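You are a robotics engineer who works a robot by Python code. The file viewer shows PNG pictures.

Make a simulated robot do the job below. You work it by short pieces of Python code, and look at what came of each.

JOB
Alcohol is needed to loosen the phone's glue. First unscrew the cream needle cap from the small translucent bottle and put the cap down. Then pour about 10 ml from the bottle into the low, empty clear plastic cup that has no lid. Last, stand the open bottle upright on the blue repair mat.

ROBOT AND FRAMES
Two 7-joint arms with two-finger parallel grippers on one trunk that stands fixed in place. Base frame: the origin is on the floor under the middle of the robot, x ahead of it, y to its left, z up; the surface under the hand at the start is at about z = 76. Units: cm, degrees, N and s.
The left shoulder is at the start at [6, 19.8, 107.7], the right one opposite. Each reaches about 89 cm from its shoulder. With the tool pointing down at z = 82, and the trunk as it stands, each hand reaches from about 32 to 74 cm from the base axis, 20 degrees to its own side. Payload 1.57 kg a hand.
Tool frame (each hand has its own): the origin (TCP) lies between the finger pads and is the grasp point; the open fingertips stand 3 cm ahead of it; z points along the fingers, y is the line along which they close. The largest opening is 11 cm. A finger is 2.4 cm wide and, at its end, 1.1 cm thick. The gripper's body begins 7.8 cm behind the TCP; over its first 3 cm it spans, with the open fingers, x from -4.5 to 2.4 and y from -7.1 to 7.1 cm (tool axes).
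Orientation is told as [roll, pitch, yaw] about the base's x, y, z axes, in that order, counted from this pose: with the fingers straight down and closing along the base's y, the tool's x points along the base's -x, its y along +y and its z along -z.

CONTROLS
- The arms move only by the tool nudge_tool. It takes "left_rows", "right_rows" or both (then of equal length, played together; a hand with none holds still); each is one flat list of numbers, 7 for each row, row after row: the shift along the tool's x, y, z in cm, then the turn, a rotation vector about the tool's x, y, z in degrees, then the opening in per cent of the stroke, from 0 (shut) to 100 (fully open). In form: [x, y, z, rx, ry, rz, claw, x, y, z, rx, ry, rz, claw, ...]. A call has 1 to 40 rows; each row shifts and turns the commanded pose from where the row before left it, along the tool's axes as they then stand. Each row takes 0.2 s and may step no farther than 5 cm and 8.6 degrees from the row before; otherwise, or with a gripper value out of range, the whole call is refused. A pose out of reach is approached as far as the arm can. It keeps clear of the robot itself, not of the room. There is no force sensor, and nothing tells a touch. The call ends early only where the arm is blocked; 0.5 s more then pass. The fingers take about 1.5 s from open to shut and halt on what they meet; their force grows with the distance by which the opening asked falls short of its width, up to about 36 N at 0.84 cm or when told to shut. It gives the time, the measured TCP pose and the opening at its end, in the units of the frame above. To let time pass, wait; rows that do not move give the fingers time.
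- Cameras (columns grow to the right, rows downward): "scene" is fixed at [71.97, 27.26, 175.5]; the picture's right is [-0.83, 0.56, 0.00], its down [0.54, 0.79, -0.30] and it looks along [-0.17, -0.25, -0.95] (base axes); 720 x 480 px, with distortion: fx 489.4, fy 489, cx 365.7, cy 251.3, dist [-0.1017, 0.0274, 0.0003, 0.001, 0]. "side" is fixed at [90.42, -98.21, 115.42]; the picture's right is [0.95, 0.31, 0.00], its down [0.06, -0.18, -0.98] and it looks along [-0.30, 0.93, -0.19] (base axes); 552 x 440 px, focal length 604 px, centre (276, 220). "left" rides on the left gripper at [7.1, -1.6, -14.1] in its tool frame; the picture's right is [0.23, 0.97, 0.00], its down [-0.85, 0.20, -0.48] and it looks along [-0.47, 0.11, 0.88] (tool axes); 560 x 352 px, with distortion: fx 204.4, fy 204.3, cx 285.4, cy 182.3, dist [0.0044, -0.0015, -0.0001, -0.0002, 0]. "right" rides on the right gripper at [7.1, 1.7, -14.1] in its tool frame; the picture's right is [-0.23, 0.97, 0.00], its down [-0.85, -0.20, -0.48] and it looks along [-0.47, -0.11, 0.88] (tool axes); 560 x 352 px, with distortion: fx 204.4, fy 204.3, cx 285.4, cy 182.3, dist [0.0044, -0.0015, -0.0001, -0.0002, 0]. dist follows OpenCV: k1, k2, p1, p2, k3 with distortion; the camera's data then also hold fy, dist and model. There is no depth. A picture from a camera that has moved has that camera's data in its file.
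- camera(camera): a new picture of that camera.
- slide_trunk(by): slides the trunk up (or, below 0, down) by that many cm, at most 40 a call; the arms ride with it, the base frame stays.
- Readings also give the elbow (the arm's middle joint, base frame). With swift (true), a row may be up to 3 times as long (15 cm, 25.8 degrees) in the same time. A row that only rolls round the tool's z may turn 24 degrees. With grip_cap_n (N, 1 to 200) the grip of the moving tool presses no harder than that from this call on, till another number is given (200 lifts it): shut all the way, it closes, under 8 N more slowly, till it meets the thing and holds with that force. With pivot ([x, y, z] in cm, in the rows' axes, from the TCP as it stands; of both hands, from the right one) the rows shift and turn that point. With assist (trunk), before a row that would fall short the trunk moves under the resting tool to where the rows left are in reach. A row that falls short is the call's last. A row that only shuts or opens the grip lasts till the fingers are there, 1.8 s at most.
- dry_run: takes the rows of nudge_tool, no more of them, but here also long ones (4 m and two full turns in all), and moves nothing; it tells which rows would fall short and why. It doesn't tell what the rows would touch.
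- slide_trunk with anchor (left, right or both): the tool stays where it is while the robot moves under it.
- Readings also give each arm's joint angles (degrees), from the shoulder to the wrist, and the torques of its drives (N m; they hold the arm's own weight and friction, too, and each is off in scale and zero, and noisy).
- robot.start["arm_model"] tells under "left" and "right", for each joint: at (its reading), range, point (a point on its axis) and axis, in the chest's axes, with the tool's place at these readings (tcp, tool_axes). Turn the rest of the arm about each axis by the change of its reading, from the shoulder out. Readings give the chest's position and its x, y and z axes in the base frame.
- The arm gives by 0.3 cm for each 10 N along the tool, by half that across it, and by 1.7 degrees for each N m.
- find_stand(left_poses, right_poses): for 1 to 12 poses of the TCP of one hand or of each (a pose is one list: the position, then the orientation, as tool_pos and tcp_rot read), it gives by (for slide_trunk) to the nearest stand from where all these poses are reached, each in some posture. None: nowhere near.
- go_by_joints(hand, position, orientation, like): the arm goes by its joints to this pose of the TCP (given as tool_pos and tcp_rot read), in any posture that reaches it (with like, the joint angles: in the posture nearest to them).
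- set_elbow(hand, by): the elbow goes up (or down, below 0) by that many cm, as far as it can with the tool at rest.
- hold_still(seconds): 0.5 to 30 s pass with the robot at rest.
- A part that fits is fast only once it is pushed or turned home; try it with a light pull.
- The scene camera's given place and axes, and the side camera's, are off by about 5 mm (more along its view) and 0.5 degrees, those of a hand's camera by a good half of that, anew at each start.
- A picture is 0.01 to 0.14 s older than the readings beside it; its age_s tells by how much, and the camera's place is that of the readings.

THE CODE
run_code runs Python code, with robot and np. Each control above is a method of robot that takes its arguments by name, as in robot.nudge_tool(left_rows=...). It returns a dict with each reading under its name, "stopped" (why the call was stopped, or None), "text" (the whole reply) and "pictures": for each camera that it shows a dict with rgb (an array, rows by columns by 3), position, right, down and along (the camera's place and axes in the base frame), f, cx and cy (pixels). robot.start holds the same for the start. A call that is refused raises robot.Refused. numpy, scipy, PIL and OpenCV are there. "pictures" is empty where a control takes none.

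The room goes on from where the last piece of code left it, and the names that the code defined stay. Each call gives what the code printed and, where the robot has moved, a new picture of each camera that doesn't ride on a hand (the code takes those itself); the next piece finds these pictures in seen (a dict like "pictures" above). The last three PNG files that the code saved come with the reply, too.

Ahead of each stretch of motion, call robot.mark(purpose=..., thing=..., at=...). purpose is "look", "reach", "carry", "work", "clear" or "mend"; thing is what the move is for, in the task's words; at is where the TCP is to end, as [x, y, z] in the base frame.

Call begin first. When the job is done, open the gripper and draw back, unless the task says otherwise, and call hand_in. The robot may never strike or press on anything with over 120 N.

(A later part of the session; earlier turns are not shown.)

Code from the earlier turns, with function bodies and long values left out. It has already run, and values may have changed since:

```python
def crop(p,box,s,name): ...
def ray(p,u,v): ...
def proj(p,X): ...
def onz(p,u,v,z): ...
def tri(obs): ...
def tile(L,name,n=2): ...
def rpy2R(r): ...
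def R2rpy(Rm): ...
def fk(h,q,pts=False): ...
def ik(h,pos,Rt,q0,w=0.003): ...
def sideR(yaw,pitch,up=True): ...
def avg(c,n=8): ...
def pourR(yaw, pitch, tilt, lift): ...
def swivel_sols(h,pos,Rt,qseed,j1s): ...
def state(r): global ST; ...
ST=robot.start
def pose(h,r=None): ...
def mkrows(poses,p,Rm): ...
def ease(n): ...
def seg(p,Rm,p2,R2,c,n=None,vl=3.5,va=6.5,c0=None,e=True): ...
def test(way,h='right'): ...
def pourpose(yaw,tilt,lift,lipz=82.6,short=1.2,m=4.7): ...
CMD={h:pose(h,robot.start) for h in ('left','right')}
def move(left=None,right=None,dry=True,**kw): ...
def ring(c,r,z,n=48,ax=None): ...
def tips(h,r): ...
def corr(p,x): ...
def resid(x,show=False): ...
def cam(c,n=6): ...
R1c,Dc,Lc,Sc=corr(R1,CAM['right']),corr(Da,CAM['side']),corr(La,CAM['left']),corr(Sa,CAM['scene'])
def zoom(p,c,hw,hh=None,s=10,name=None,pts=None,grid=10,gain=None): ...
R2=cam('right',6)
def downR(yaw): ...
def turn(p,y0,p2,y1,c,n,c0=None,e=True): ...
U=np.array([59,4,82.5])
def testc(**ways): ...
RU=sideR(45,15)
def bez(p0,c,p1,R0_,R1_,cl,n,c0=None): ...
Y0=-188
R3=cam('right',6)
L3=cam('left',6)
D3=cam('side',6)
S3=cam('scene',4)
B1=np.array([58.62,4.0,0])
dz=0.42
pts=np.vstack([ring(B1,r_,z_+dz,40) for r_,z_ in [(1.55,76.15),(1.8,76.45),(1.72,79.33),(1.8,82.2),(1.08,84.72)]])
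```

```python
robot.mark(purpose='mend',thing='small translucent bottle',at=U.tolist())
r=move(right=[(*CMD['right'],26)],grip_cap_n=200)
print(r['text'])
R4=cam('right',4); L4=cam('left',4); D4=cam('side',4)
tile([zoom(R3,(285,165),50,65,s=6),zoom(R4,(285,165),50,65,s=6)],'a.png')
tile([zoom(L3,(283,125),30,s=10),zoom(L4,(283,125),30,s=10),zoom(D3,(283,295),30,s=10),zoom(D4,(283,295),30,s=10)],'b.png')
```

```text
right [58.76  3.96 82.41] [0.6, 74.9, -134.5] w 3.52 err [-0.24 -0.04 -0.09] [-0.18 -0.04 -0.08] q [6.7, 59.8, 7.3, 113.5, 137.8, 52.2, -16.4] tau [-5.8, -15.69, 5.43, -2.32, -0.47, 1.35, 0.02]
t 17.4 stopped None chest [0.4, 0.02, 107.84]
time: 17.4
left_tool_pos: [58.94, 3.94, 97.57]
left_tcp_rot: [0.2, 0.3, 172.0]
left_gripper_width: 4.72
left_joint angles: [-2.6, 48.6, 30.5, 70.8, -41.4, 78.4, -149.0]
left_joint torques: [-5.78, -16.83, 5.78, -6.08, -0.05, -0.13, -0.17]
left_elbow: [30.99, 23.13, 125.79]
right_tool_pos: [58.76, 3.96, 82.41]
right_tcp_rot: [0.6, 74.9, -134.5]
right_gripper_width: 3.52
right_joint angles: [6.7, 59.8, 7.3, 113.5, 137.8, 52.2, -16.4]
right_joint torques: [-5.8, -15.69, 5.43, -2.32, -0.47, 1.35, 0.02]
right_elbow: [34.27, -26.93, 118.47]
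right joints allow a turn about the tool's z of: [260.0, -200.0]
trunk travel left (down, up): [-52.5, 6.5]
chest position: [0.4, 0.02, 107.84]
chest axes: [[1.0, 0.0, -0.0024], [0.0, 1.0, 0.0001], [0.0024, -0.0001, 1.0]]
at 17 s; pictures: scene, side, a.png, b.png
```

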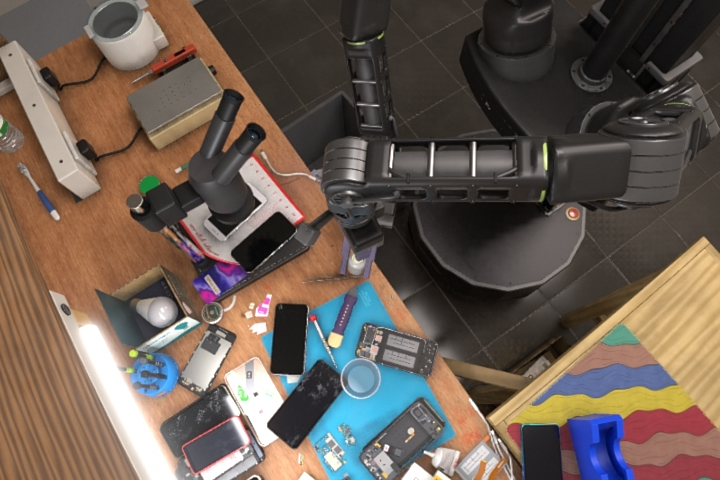

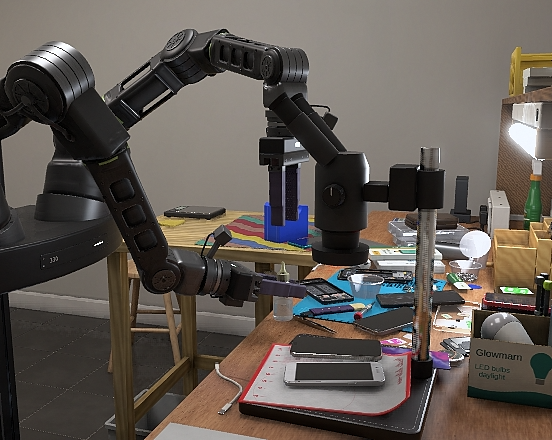

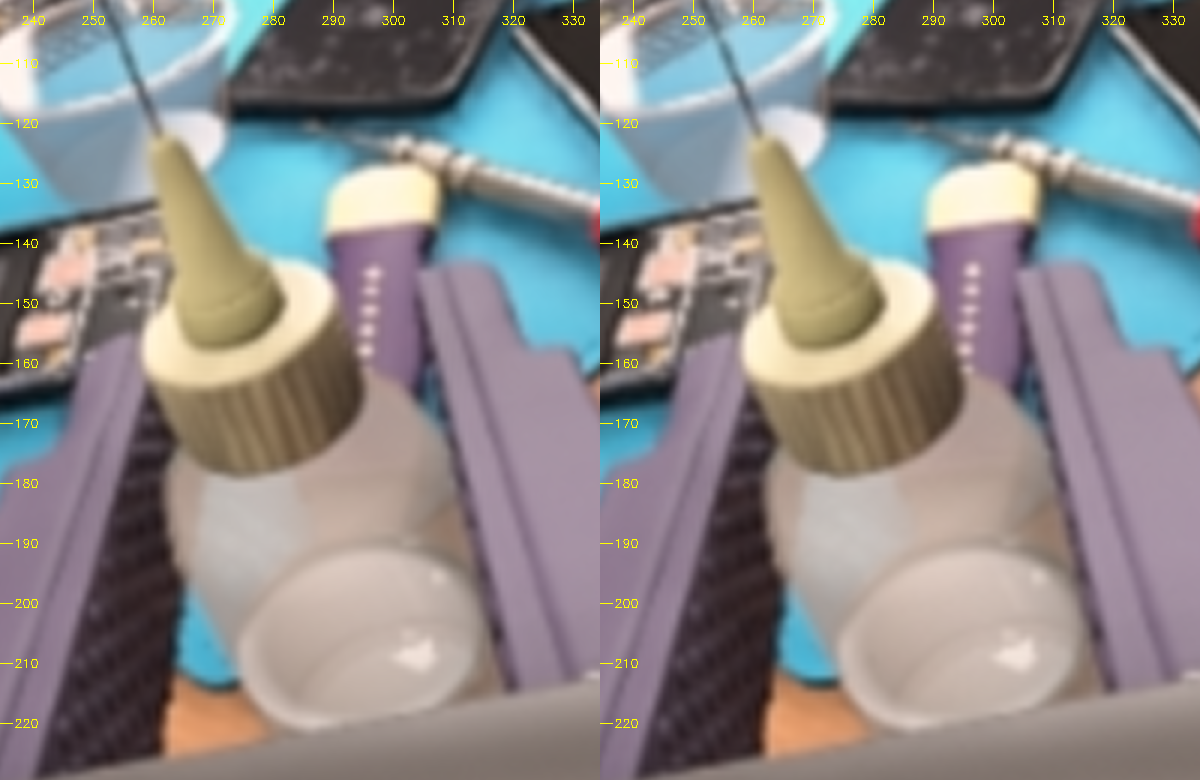

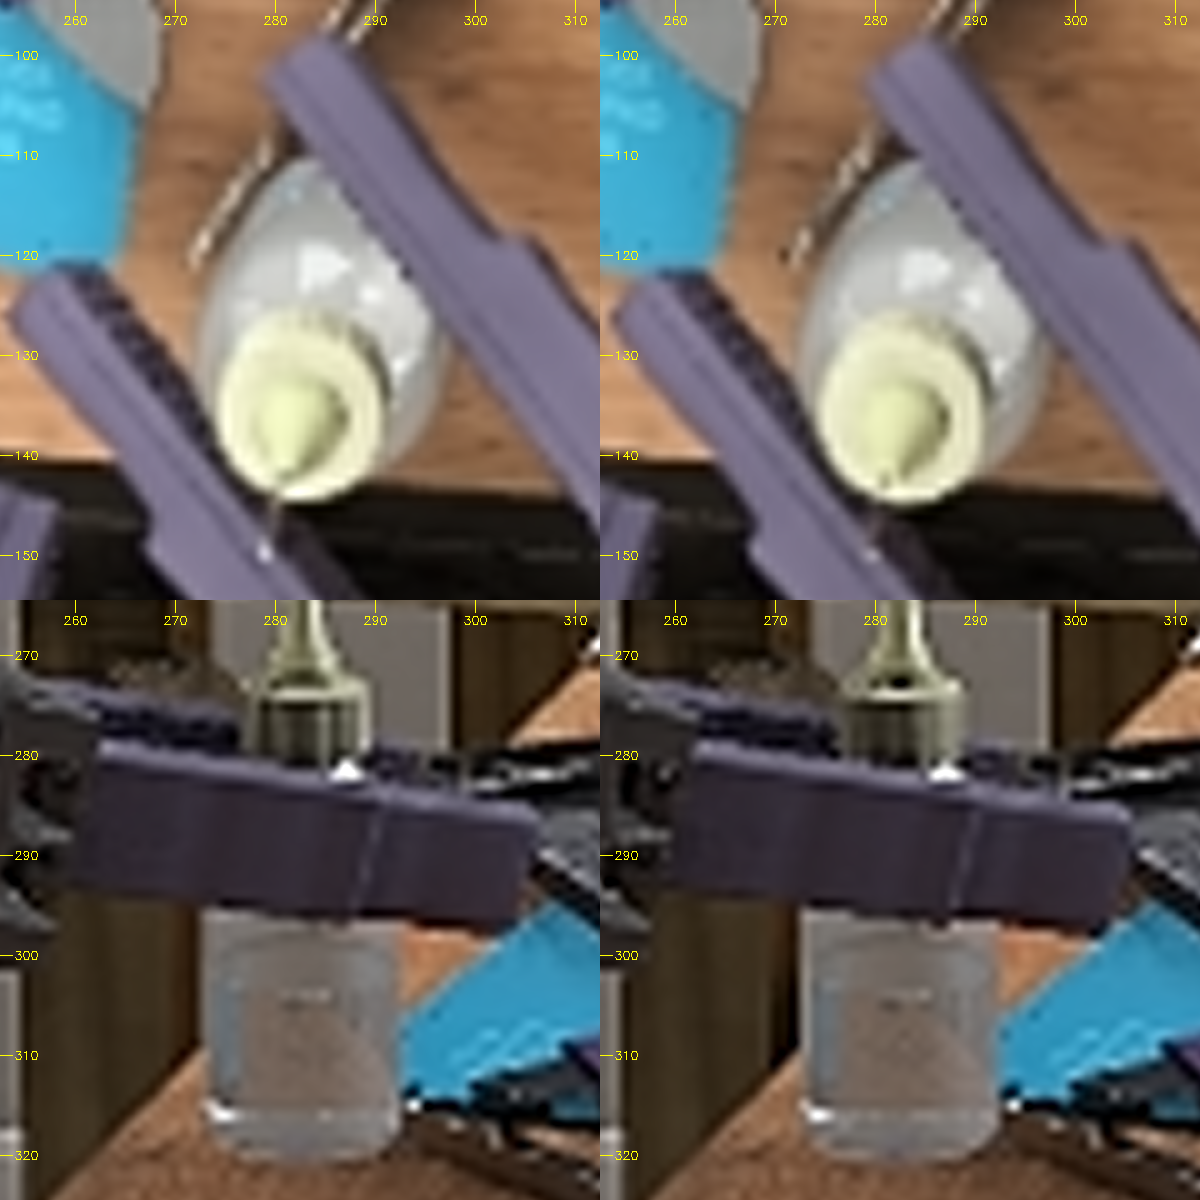

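```python
U2=np.array([59.0,2.2,82.55])
robot.mark(purpose='mend',thing='small translucent bottle',at=U2.tolist())
r=move(right=seg(*CMD['right'],U2,RU,26,n=4))
R5=cam('right',4); L5=cam('left',4); D5=cam('side',4)
tile([zoom(R4,(285,165),50,65,s=6),zoom(R5,(285,165),50,65,s=6)],'a.png')
tile([zoom(L4,(290,125),30,s=10),zoom(L5,(290,125),30,s=10),zoom(D4,(283,295),30,s=10),zoom(D5,(283,295),30,s=10)],'b.png')
```

```text
right [59.09  2.04 82.61] [0.6, 74.9, -134.4] w 3.52 err [ 0.09 -0.16  0.06] [-0.18 -0.04  0.02] q [8.6, 58.5, 6.5, 114.0, 134.6, 52.2, -14.6] tau [-5.18, -14.96, 5.06, -1.86, -0.39, 1.47, -0.05]
t 18.6 stopped None chest [0.4, 0.01, 107.84]
at 19 s; pictures: scene, side, a.png, b.png
```

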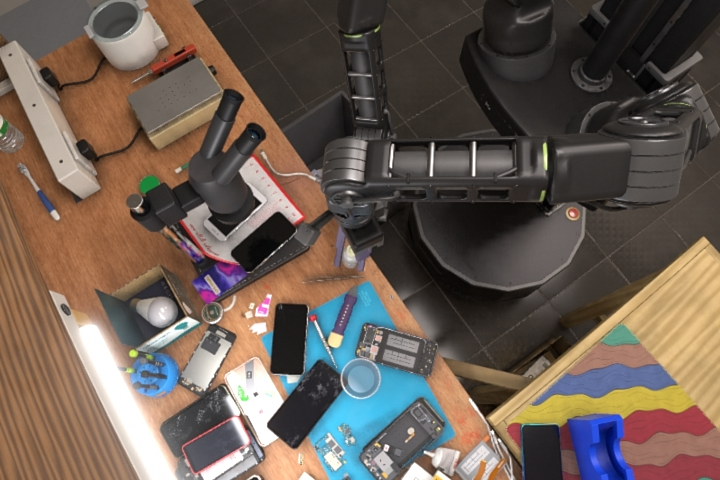

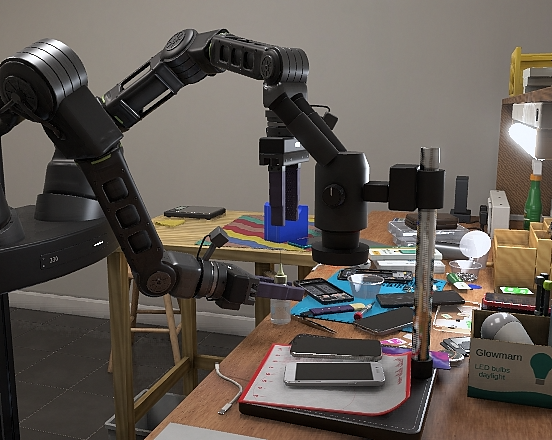

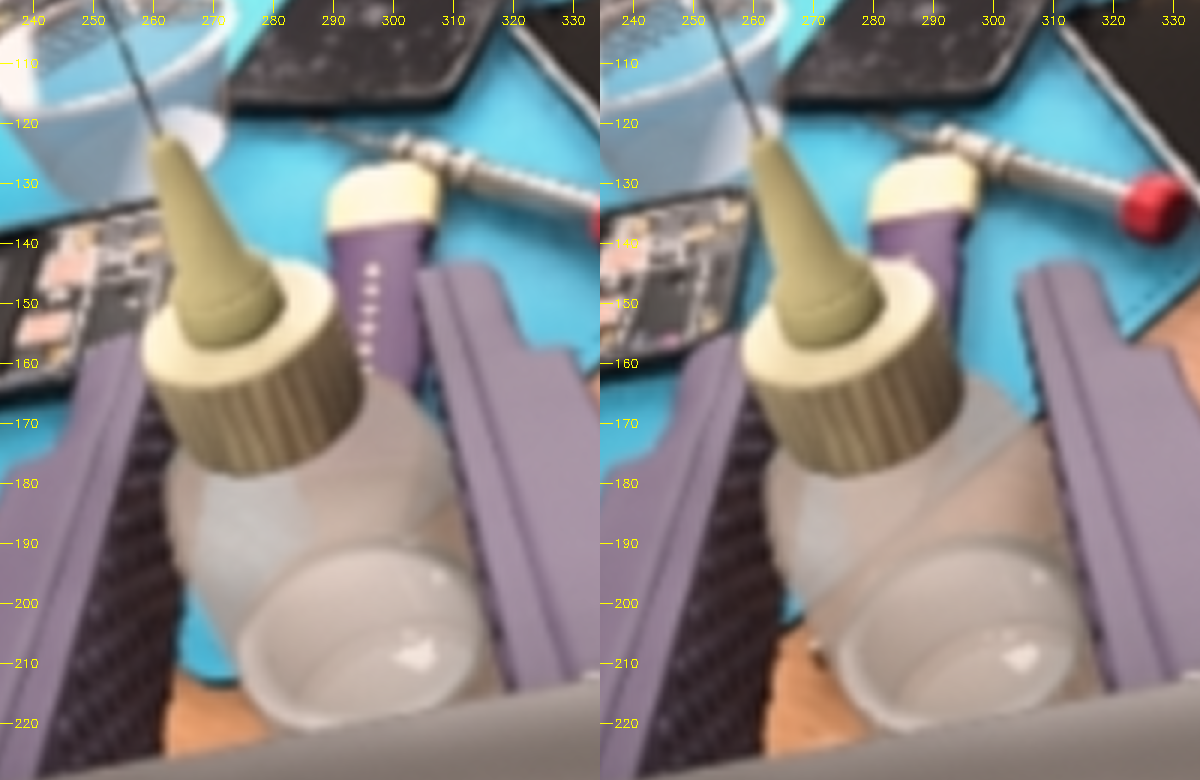

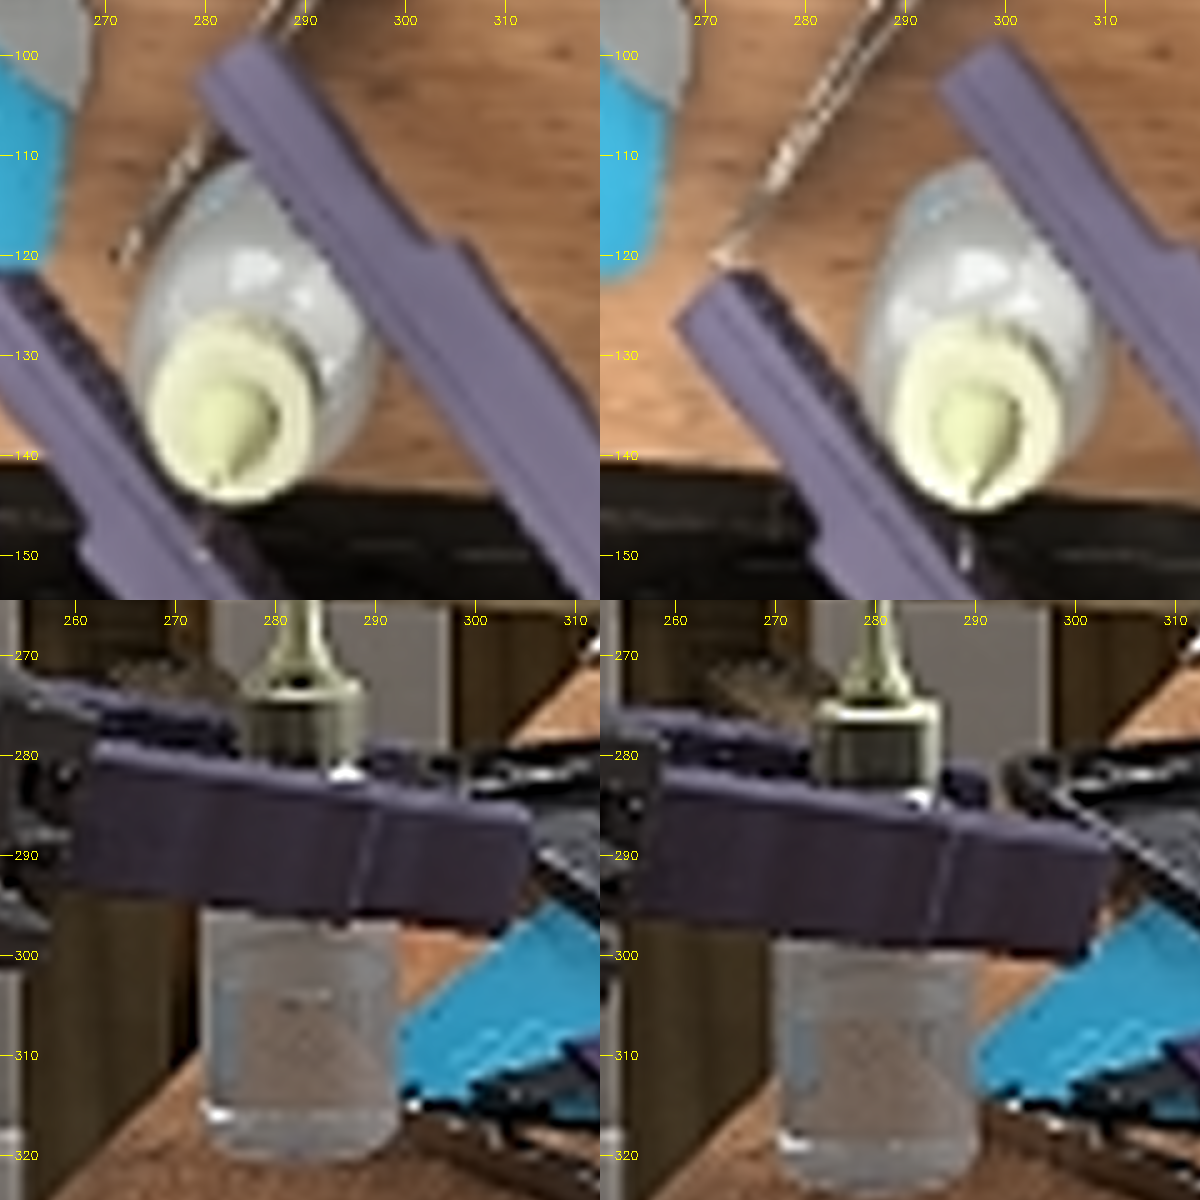

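```python
X,res=tri([(R5,274.7,153.3),(L5,297,137),(D5,280.2,275.6)]); print(X,res)
drop=X[2]-84.78
pdn=CMD['right'][0]-[0,0,drop]
robot.mark(purpose='mend',thing='small translucent bottle',at=[58.95,1.7,80.0])
w=seg(*CMD['right'],pdn,RU,26,n=3)+[(pdn,RU,26),(pdn,RU,50)]
r=move(right=w)
R6=cam('right',4); L6=cam('left',4); D6=cam('side',4)
tile([zoom(R6,(285,165),50,50,s=6),zoom(L6,(297,125),30,s=10),zoom(D6,(280,300),30,s=10),zoom(D6,(280,270),30,s=10)],'a.png')
```

```text
[58.68  2.06 85.13] [[0.4, -1.2], [-0.3, 0.0], [-0.4, 0.3]]
right [59.11  2.3  82.21] [0.4, 74.9, -134.7] w 5.51 err [0.11 0.1  0.01] [-0.14 -0.   -0.09] q [8.6, 59.2, 6.5, 113.5, 134.6, 52.3, -14.7] tau [-5.51, -15.54, 5.18, -2.06, -0.41, 1.26, 0.02]
t 20.1 stopped None chest [0.39, 0.01, 107.84]
at 20 s; pictures: scene, side, a.png
```

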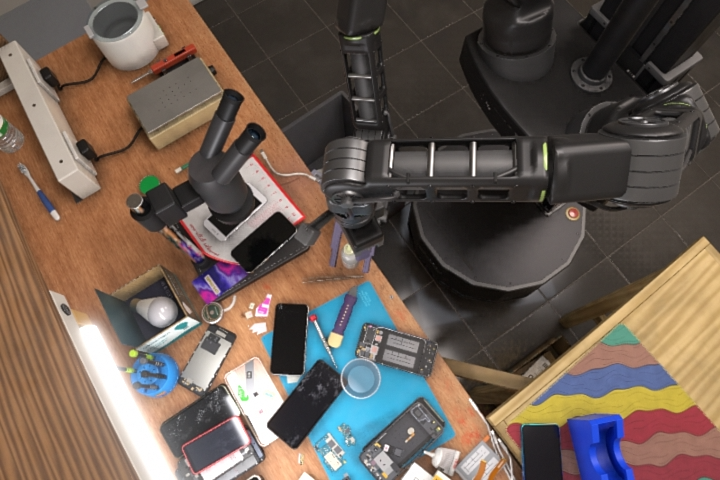

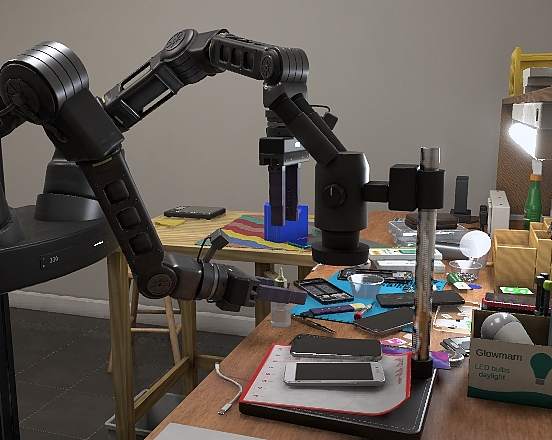

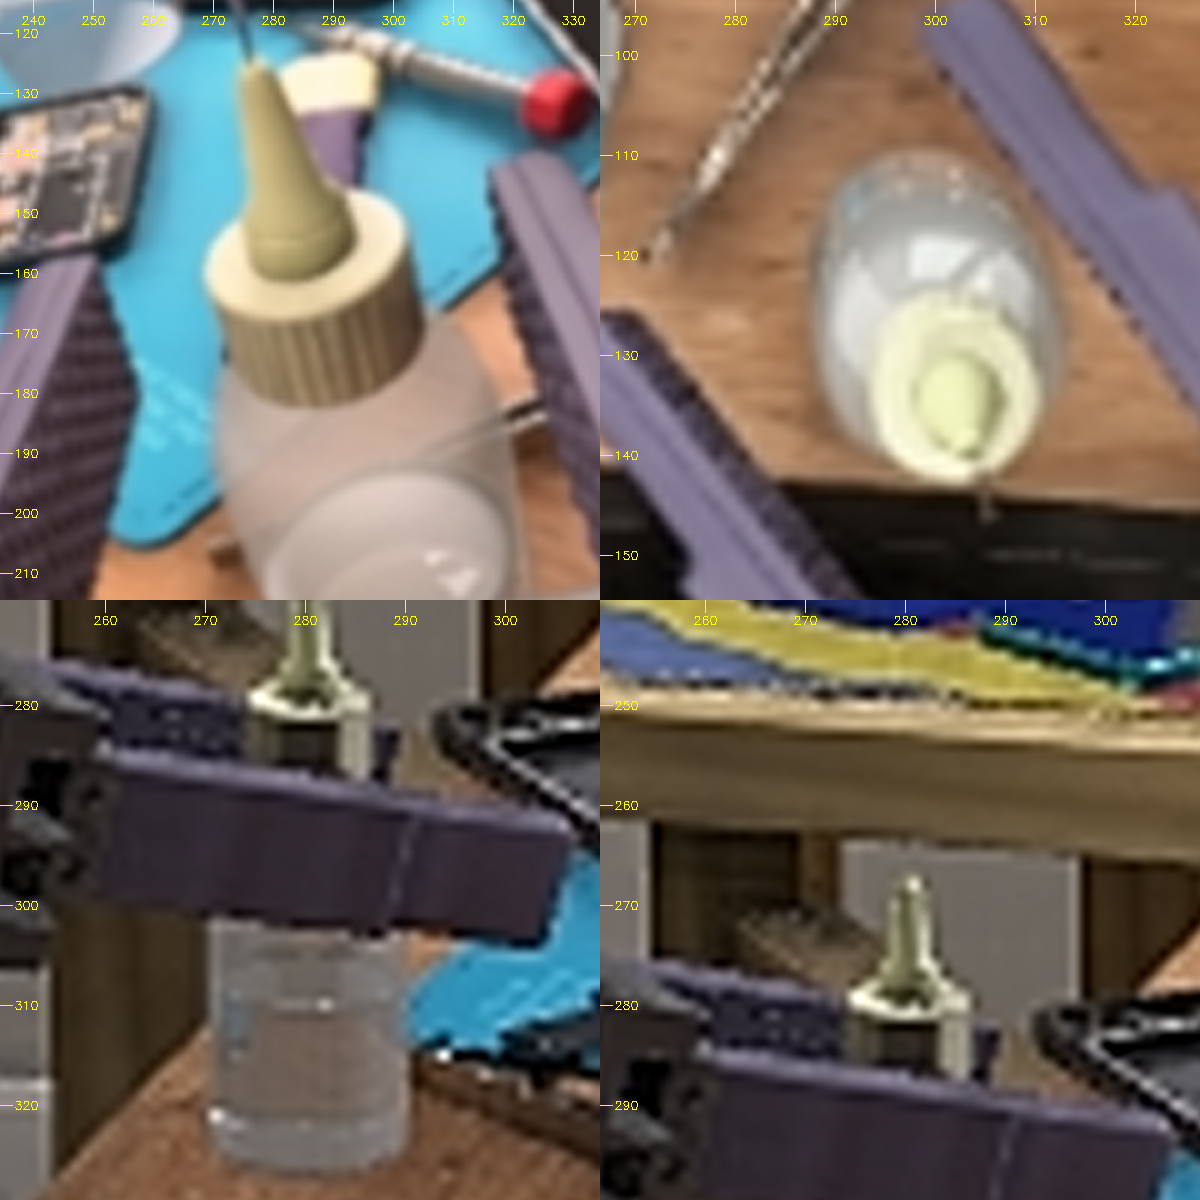

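```python
X,res=tri([(R6,285.7,156.3),(L6,302,133.3),(D6,280.4,279.3)]); print(X,res)
print(onz(R6,285.7,156.3,84.72),onz(L6,302,133.3,84.72))
G2=np.array([X[0],X[1],80.0])
robot.mark(purpose='mend',thing='small translucent bottle',at=G2.tolist())
r=move(right=seg(*CMD['right'],G2,RU,50,n=4)+[(G2,RU,50),(G2,RU,26),(G2,RU,26),(G2,RU,26)])
R7=cam('right',6); L7=cam('left',6); D7=cam('side',4); ST7=ST
tile([zoom(R2,(285,150),60,85,s=5),zoom(R7,(285,150),60,85,s=5)],'a.png')
tile([zoom(L7,(297,125),30,s=10),zoom(D7,(280,295),30,s=10)],'b.png')
```

```text
[59.    1.47 84.69] [[1.7, -0.1], [-0.6, 0.7], [0.2, -0.0]]
[58.92  1.54 84.72] [59.11  1.4  84.72]
right [58.96  1.37 79.95] [-0.1, 74.8, -135.1] w 3.45 err [-0.04 -0.1  -0.05] [-0.12  0.16 -0.  ] q [10.0, 62.4, 5.3, 111.3, 132.3, 53.6, -14.4] tau [-5.71, -15.63, 5.27, -2.22, -0.42, 1.38, -0.02]
t 22.8 stopped None chest [0.4, 0.01, 107.84]
at 23 s; pictures: scene, side, a.png, b.png
```

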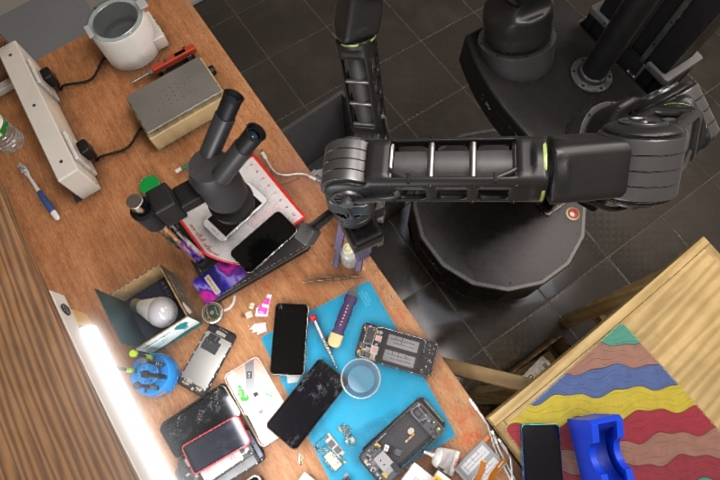

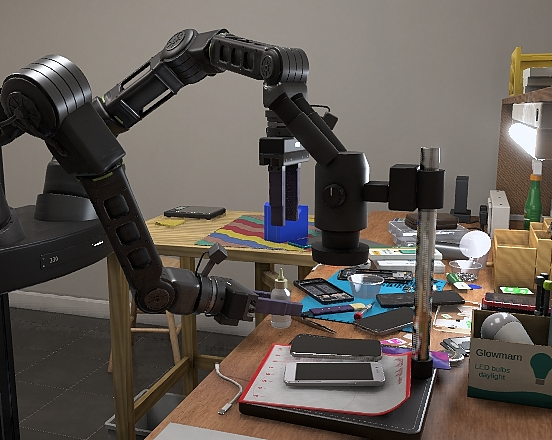

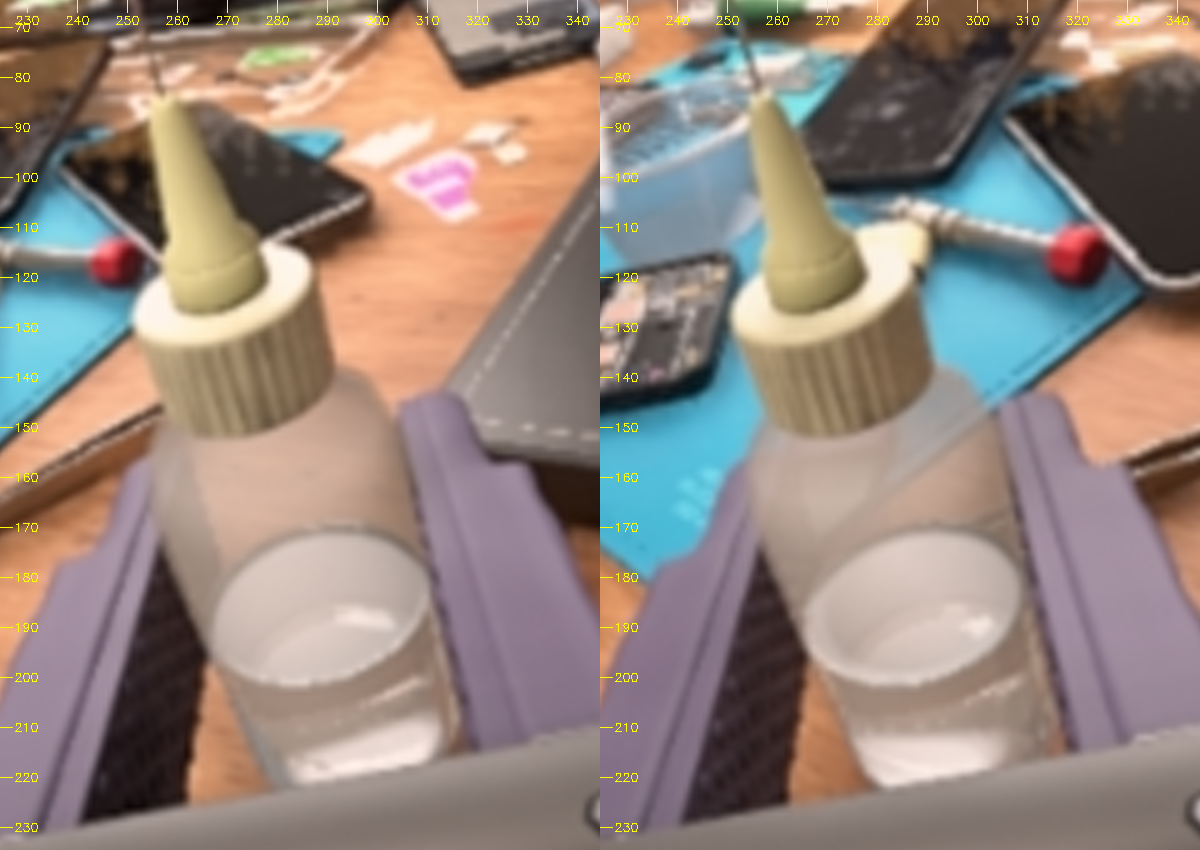

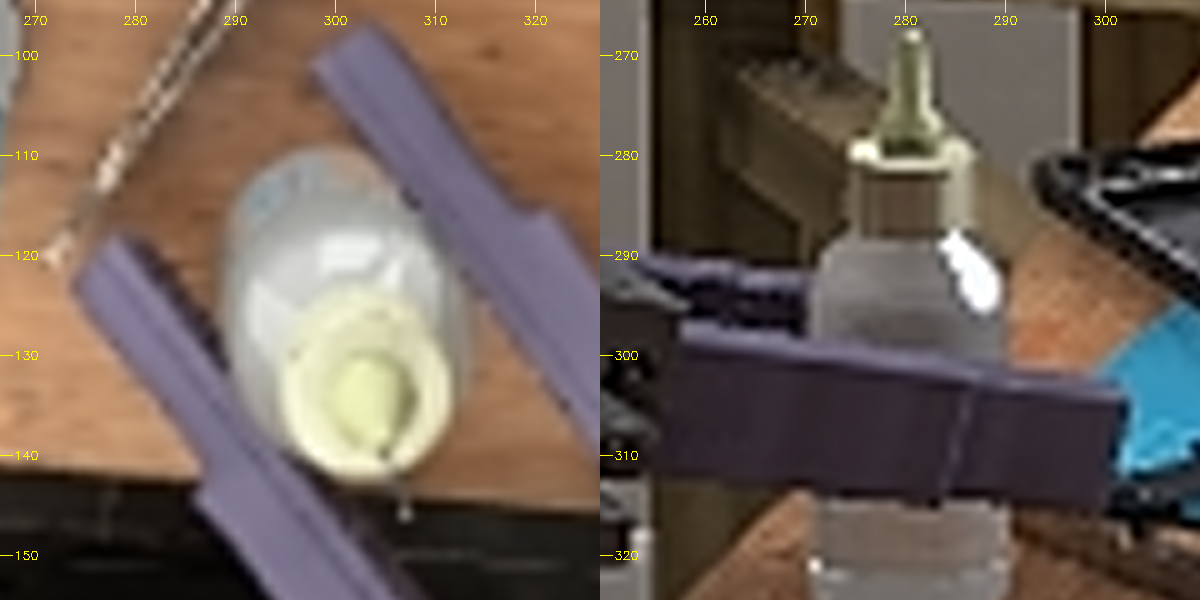

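```python
X,res=tri([(R7,268.6,123),(L7,303.2,132.9),(D7,280.6,279.6)]); print(X,res)
C=np.array([X[0],X[1],86.6])
robot.mark(purpose='reach',thing='cream needle cap',at=C.tolist())
p0=CMD['left'][0]
r=move(left=bez(p0,[C[0],C[1],95],C,downR(Y0),downR(Y0),36,9,c0=42))
R8=cam('right',6); L8=cam('left',6); D8=cam('side',4); ST8=ST
def fing(h,st,zs=(3,2,1)):
    p,Rm=pose(h,st); w=st[h+'_gripper_width']/2+0.14
    return np.array([p+Rm@[sx*1.14,sy*w,z] for sy in(-1,1) for sx in(-1,0,1) for z in zs])
p,Rm=pose('left'); ax=np.array([p+Rm@[0,0,z] for z in np.arange(-3,3.1,0.25)])
pts=np.vstack([fing('left',ST),ax,ring(p,1.1,84.72,30)])
tile([zoom(R8,(272,115),60,s=5,pts=pts),zoom(L8,(287,160),50,s=6,pts=pts),zoom(D8,(280,280),30,s=10,pts=pts),zoom(L8,(287,160),25,s=12,pts=pts)],'a.png')
```

```text
[59.01  1.36 84.62] [[3.1, -1.5], [-1.1, 1.0], [-0.2, 0.3]]
left [58.86  1.4  86.61] [0.1, -0.1, 172.0] w 3.99 err [-0.15  0.04  0.01] [-0.09  0.11  0.  ] q [-3.1, 58.2, 26.4, 73.5, -45.4, 67.1, -144.6] tau [-6.08, -17.55, 5.76, -5.95, -0.11, -0.22, -0.16]
t 25.0 stopped None chest [0.41, 0.0, 107.84]
at 25 s; pictures: scene, side, a.png
```

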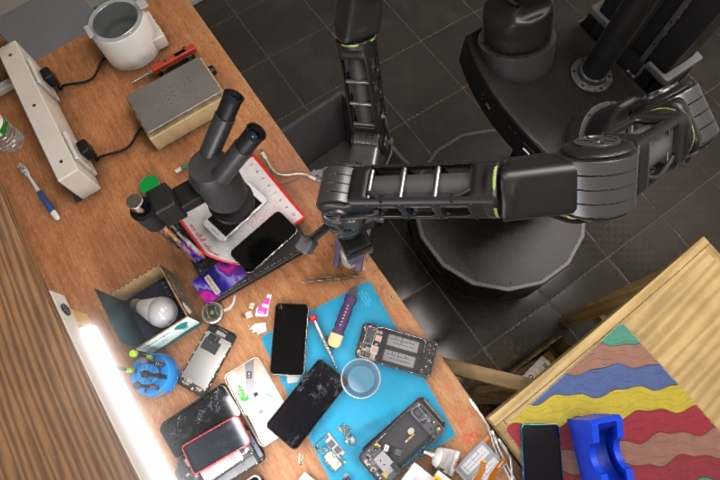

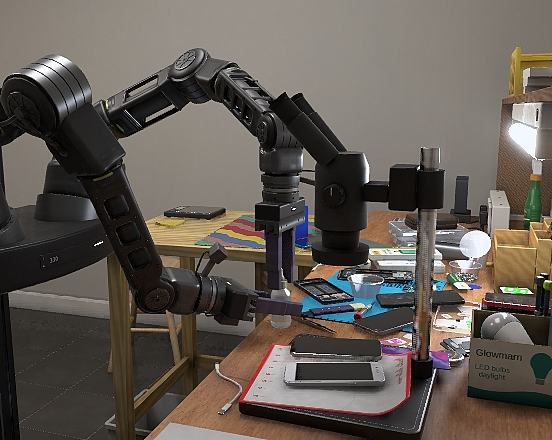

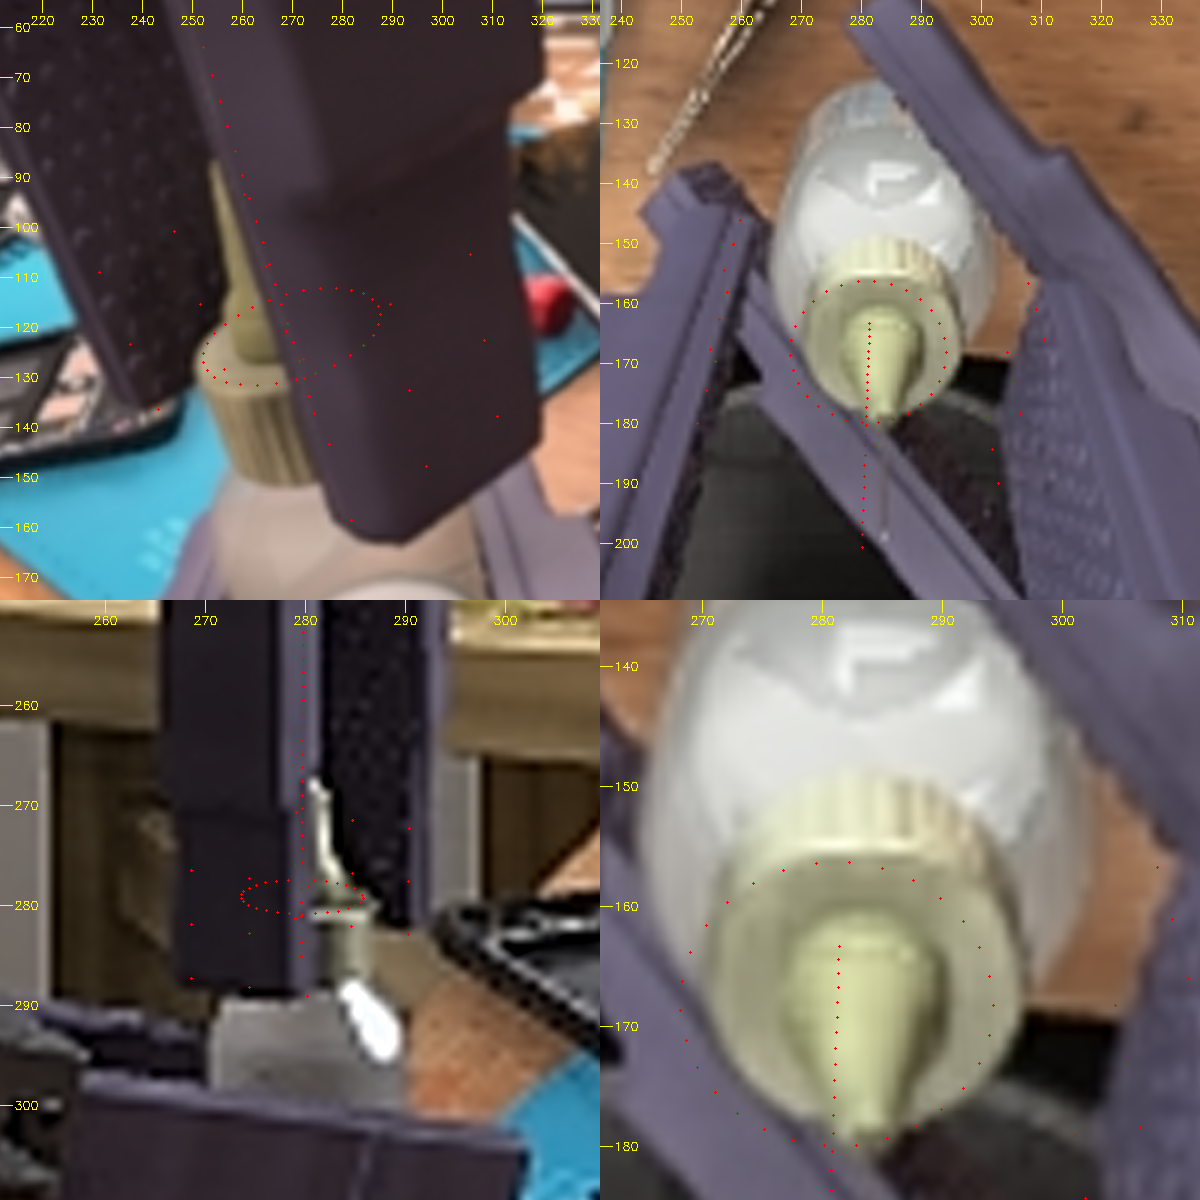

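```python
Xc=onz(L8,283.7,166.5,84.7); d=Xc-pose('left')[0]; print(Xc,d)
C2=CMD['left'][0]+[d[0]*0.9,d[1]*0.9,0]
robot.mark(purpose='reach',thing='cream needle cap',at=C2.tolist())
Rl=downR(Y0)
r=move(left=[(C2,Rl,30),(C2,Rl,0),(C2,Rl,0),(C2,Rl,0)])
R9=cam('right',6); L9=cam('left',6); D9=cam('side',4); ST9=ST
def show_cap(Rp,Lp,Dp,name='a.png'):
    p,Rm=pose('left'); ax=np.array([p+Rm@[0,0,z] for z in np.arange(-3,3.1,0.25)])
    pts=np.vstack([ax,ring(p,1.1,p[2]-1.9,30)])
    tile([zoom(Rp,(280,150),75,s=4,pts=pts),zoom(Lp,(287,160),50,s=6,pts=pts),zoom(Dp,(280,290),30,s=10),zoom(Lp,(283,170),25,s=12,pts=pts)],name)
show_cap(R9,L9,D9)
print(ST['right_tool_pos'],ST['right_tcp_rot'],ST['right_gripper_width'],ST['right_joint torques'])
```

```text
[59.06  1.21 84.7 ] [ 0.2  -0.19 -1.91]
left [59.08  1.24 86.53] [-0.1, 0.0, 172.0] w 2.14 err [-0.11  0.05 -0.07] [ 0.1  -0.01  0.  ] q [-3.5, 58.8, 26.3, 72.4, -45.5, 67.6, -144.7] tau [-7.27, -17.18, 7.09, -5.27, 0.48, -0.49, -0.17]
t 26.3 stopped None chest [0.41, 0.0, 107.84]
[58.94, 1.32, 79.95] [-0.5, 74.9, -135.5] 3.45 [-6.84, -15.2, 6.5, -1.87, -0.77, 1.36, -0.03]
at 26 s; pictures: scene, side, a.png
```

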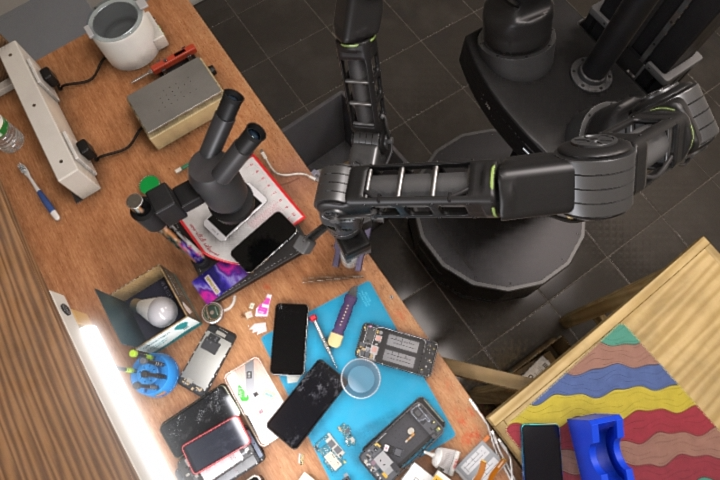

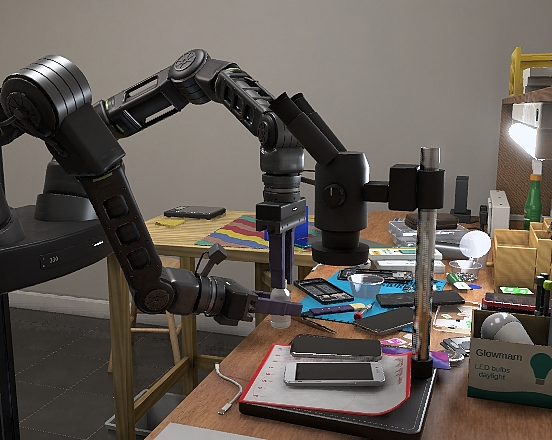

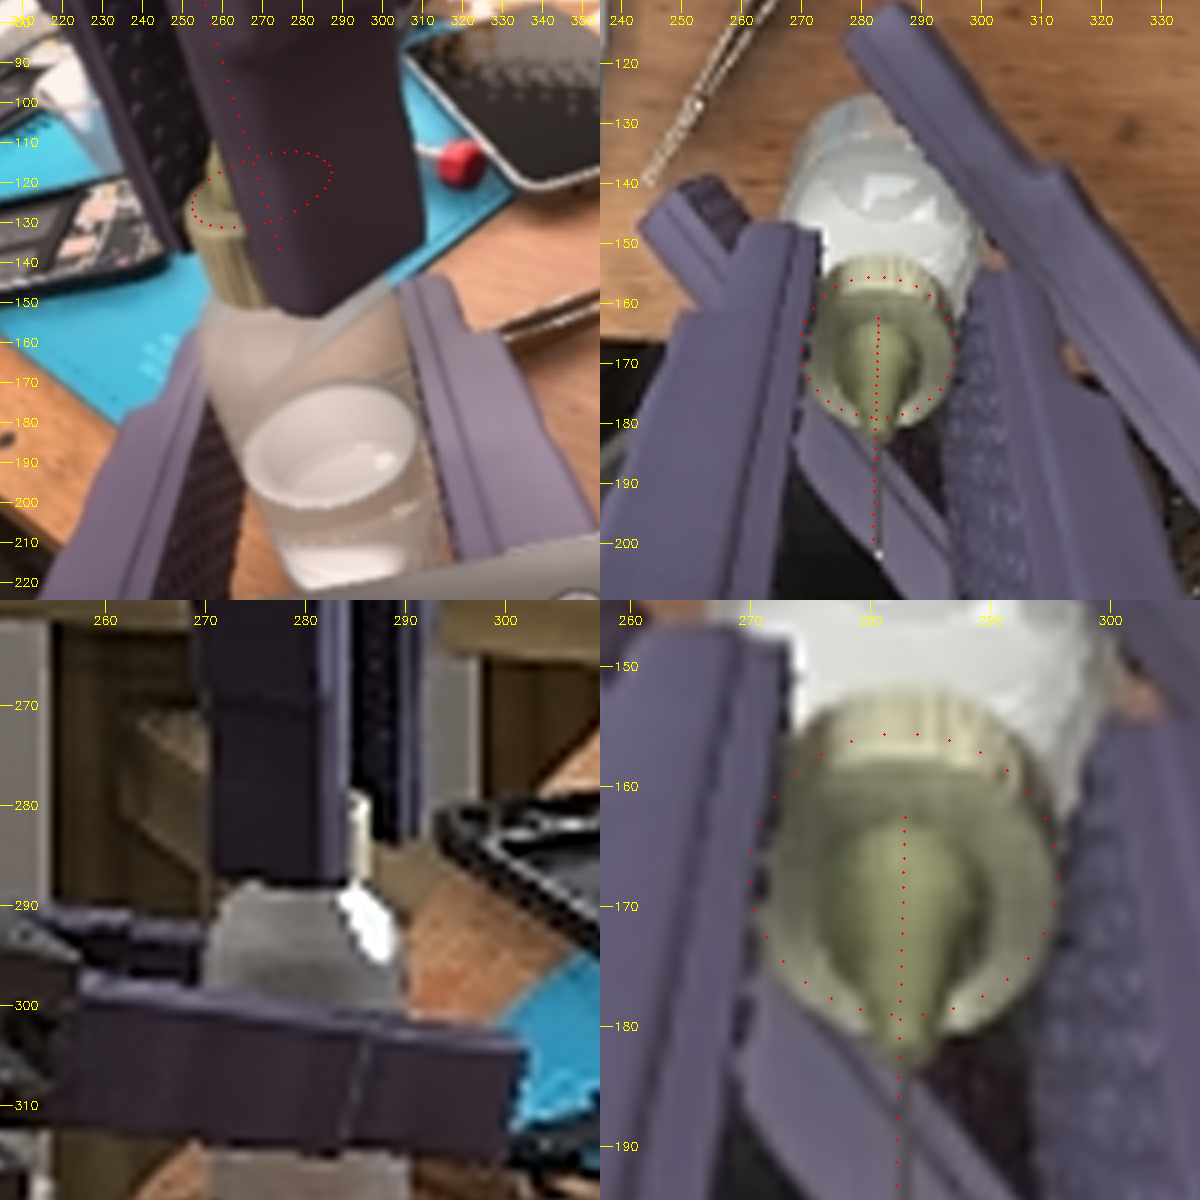

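```python
robot.mark(purpose='work',thing='cream needle cap',at=(C2+[0,0,0.25]).round(2).tolist())
Cc=C2+[-0.14,0.06,0]
PITCH=0.28
def screw(y0,y1,z0,z1,n):
    ys=y0+(y1-y0)*np.arange(1,n+1)/n
    return [(np.array([Cc[0],Cc[1],z0+(z1-z0)*(y-y0)/(y1-y0)]),downR(y),0) for y in ys]
Y1=Y0+120
r=move(left=screw(Y0,Y1,86.6,86.6+PITCH*120/360,15))
R10=cam('right',6); L10=cam('left',6); D10=cam('side',4)
show_cap(R10,L10,D10)
print(ST['right_tool_pos'],ST['right_tcp_rot'],ST['right_gripper_width'],ST['right_joint torques'])
```

```text
left [59.    1.35 86.77] [0.3, 0.3, -68.1] w 2.14 err [-0.05  0.1   0.08] [ 0.39 -0.17 -0.1 ] q [-16.8, 55.1, 4.3, 73.3, -26.3, 61.3, -33.9] tau [-7.24, -17.68, 5.94, -7.73, 0.76, -0.72, -0.17]
t 29.7 stopped None chest [0.39, -0.02, 107.84]
[58.92, 1.26, 80.19] [-0.6, 75.0, -135.7] 3.45 [-7.36, -13.42, 6.75, -1.46, -1.01, 0.92, -0.09]
at 30 s; pictures: scene, side, a.png
```

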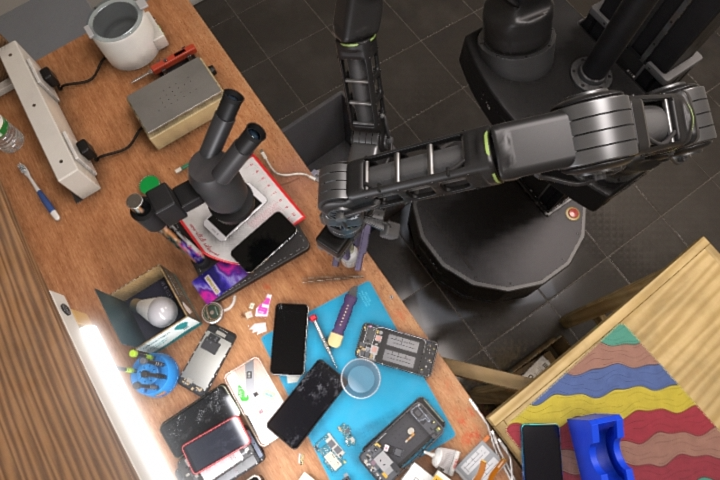

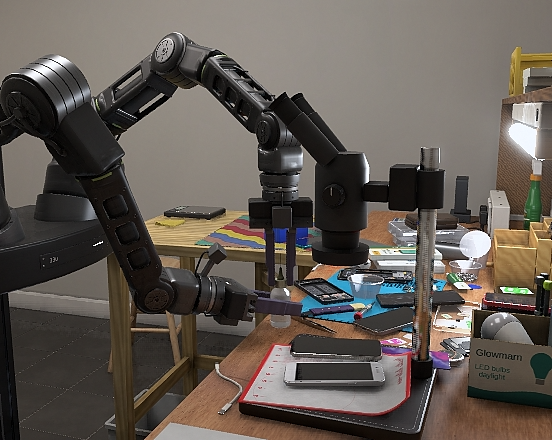

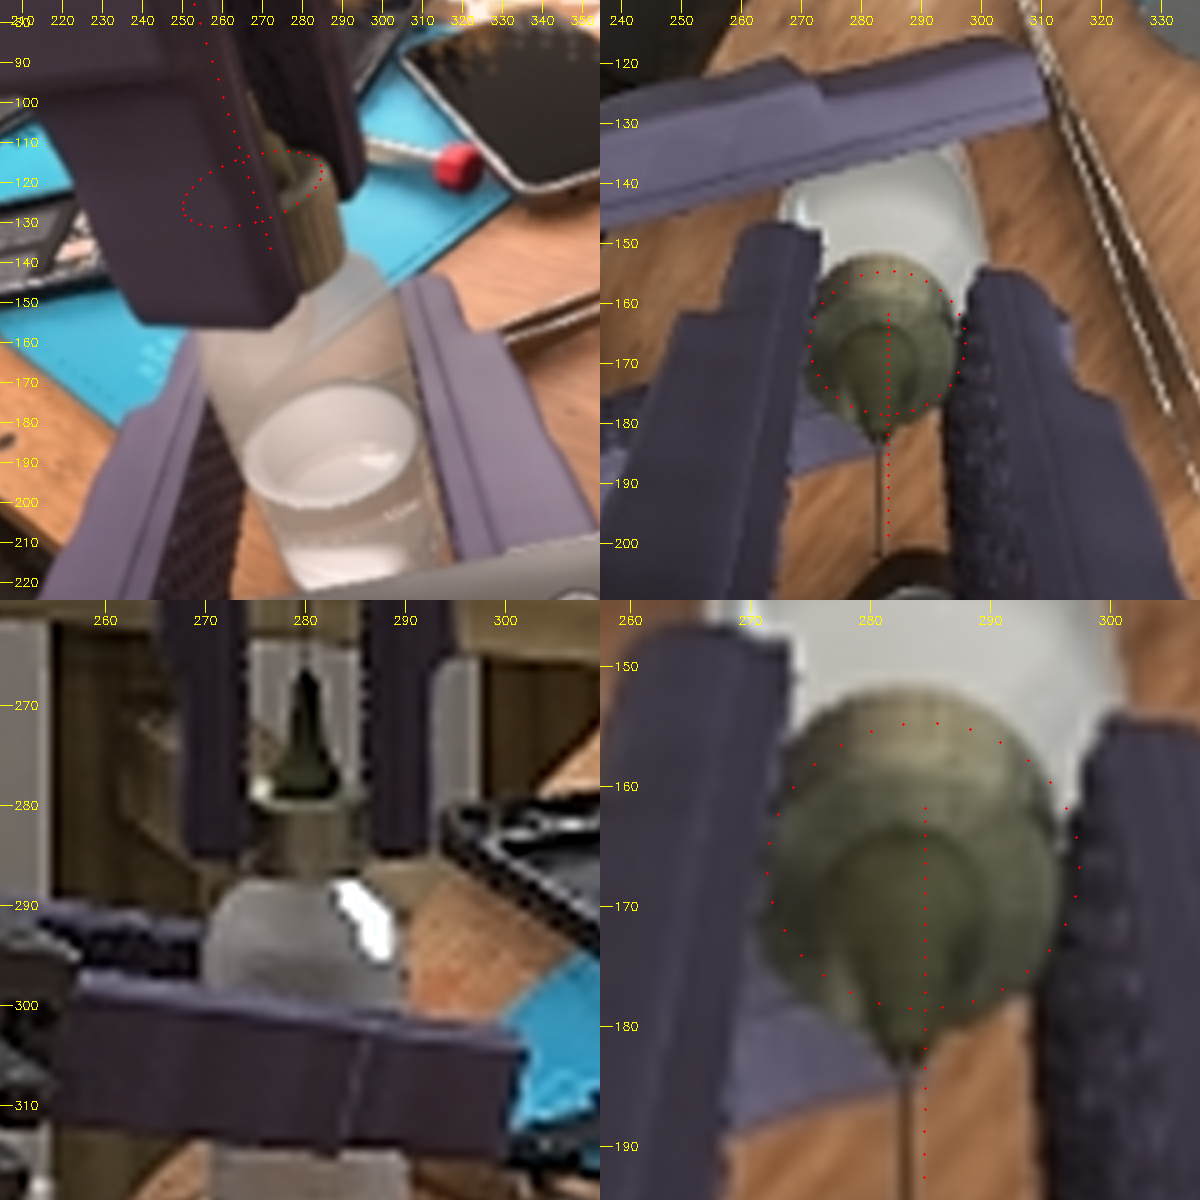

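```python
tile([zoom(p_,(275,140),30,s=12,gain=(40,220),grid=5) for p_ in (R7,R9,R10)]+[zoom(R10,(288,200),30,s=12,gain=(100,255),grid=5),zoom(R9,(288,200),30,s=12,gain=(100,255),grid=5),zoom(R7,(288,200),30,s=12,gain=(100,255),grid=5)],'a.png',3)
tile([zoom(p_,(280,285),20,s=14,grid=5) for p_ in (D7,D9,D10)],'b.png',3)
print(ST['text'])
```

```text
time: 29.7
left_tool_pos: [59.0, 1.35, 86.77]
left_tcp_rot: [0.3, 0.3, -68.1]
left_gripper_width: 2.14
left_joint angles: [-16.8, 55.1, 4.3, 73.3, -26.3, 61.3, -33.9]
left_joint torques: [-7.24, -17.68, 5.94, -7.73, 0.76, -0.72, -0.17]
left_elbow: [32.02, 17.26, 124.42]
right_tool_pos: [58.92, 1.26, 80.19]
right_tcp_rot: [-0.6, 75.0, -135.7]
right_gripper_width: 3.45
right_joint angles: [10.2, 62.3, 5.3, 111.4, 132.1, 53.8, -14.2]
right_joint torques: [-7.36, -13.42, 6.75, -1.46, -1.01, 0.92, -0.09]
right_elbow: [34.38, -28.17, 116.87]
left joints allow a turn about the tool's z of: [150.0, -240.0]
trunk travel left (down, up): [-52.5, 6.5]
chest position: [0.39, -0.02, 107.84]
chest axes: [[1.0, 0.0, -0.0023], [0.0, 1.0, 0.0004], [0.0023, -0.0004, 1.0]]
at 30 s; pictures: b.png
```

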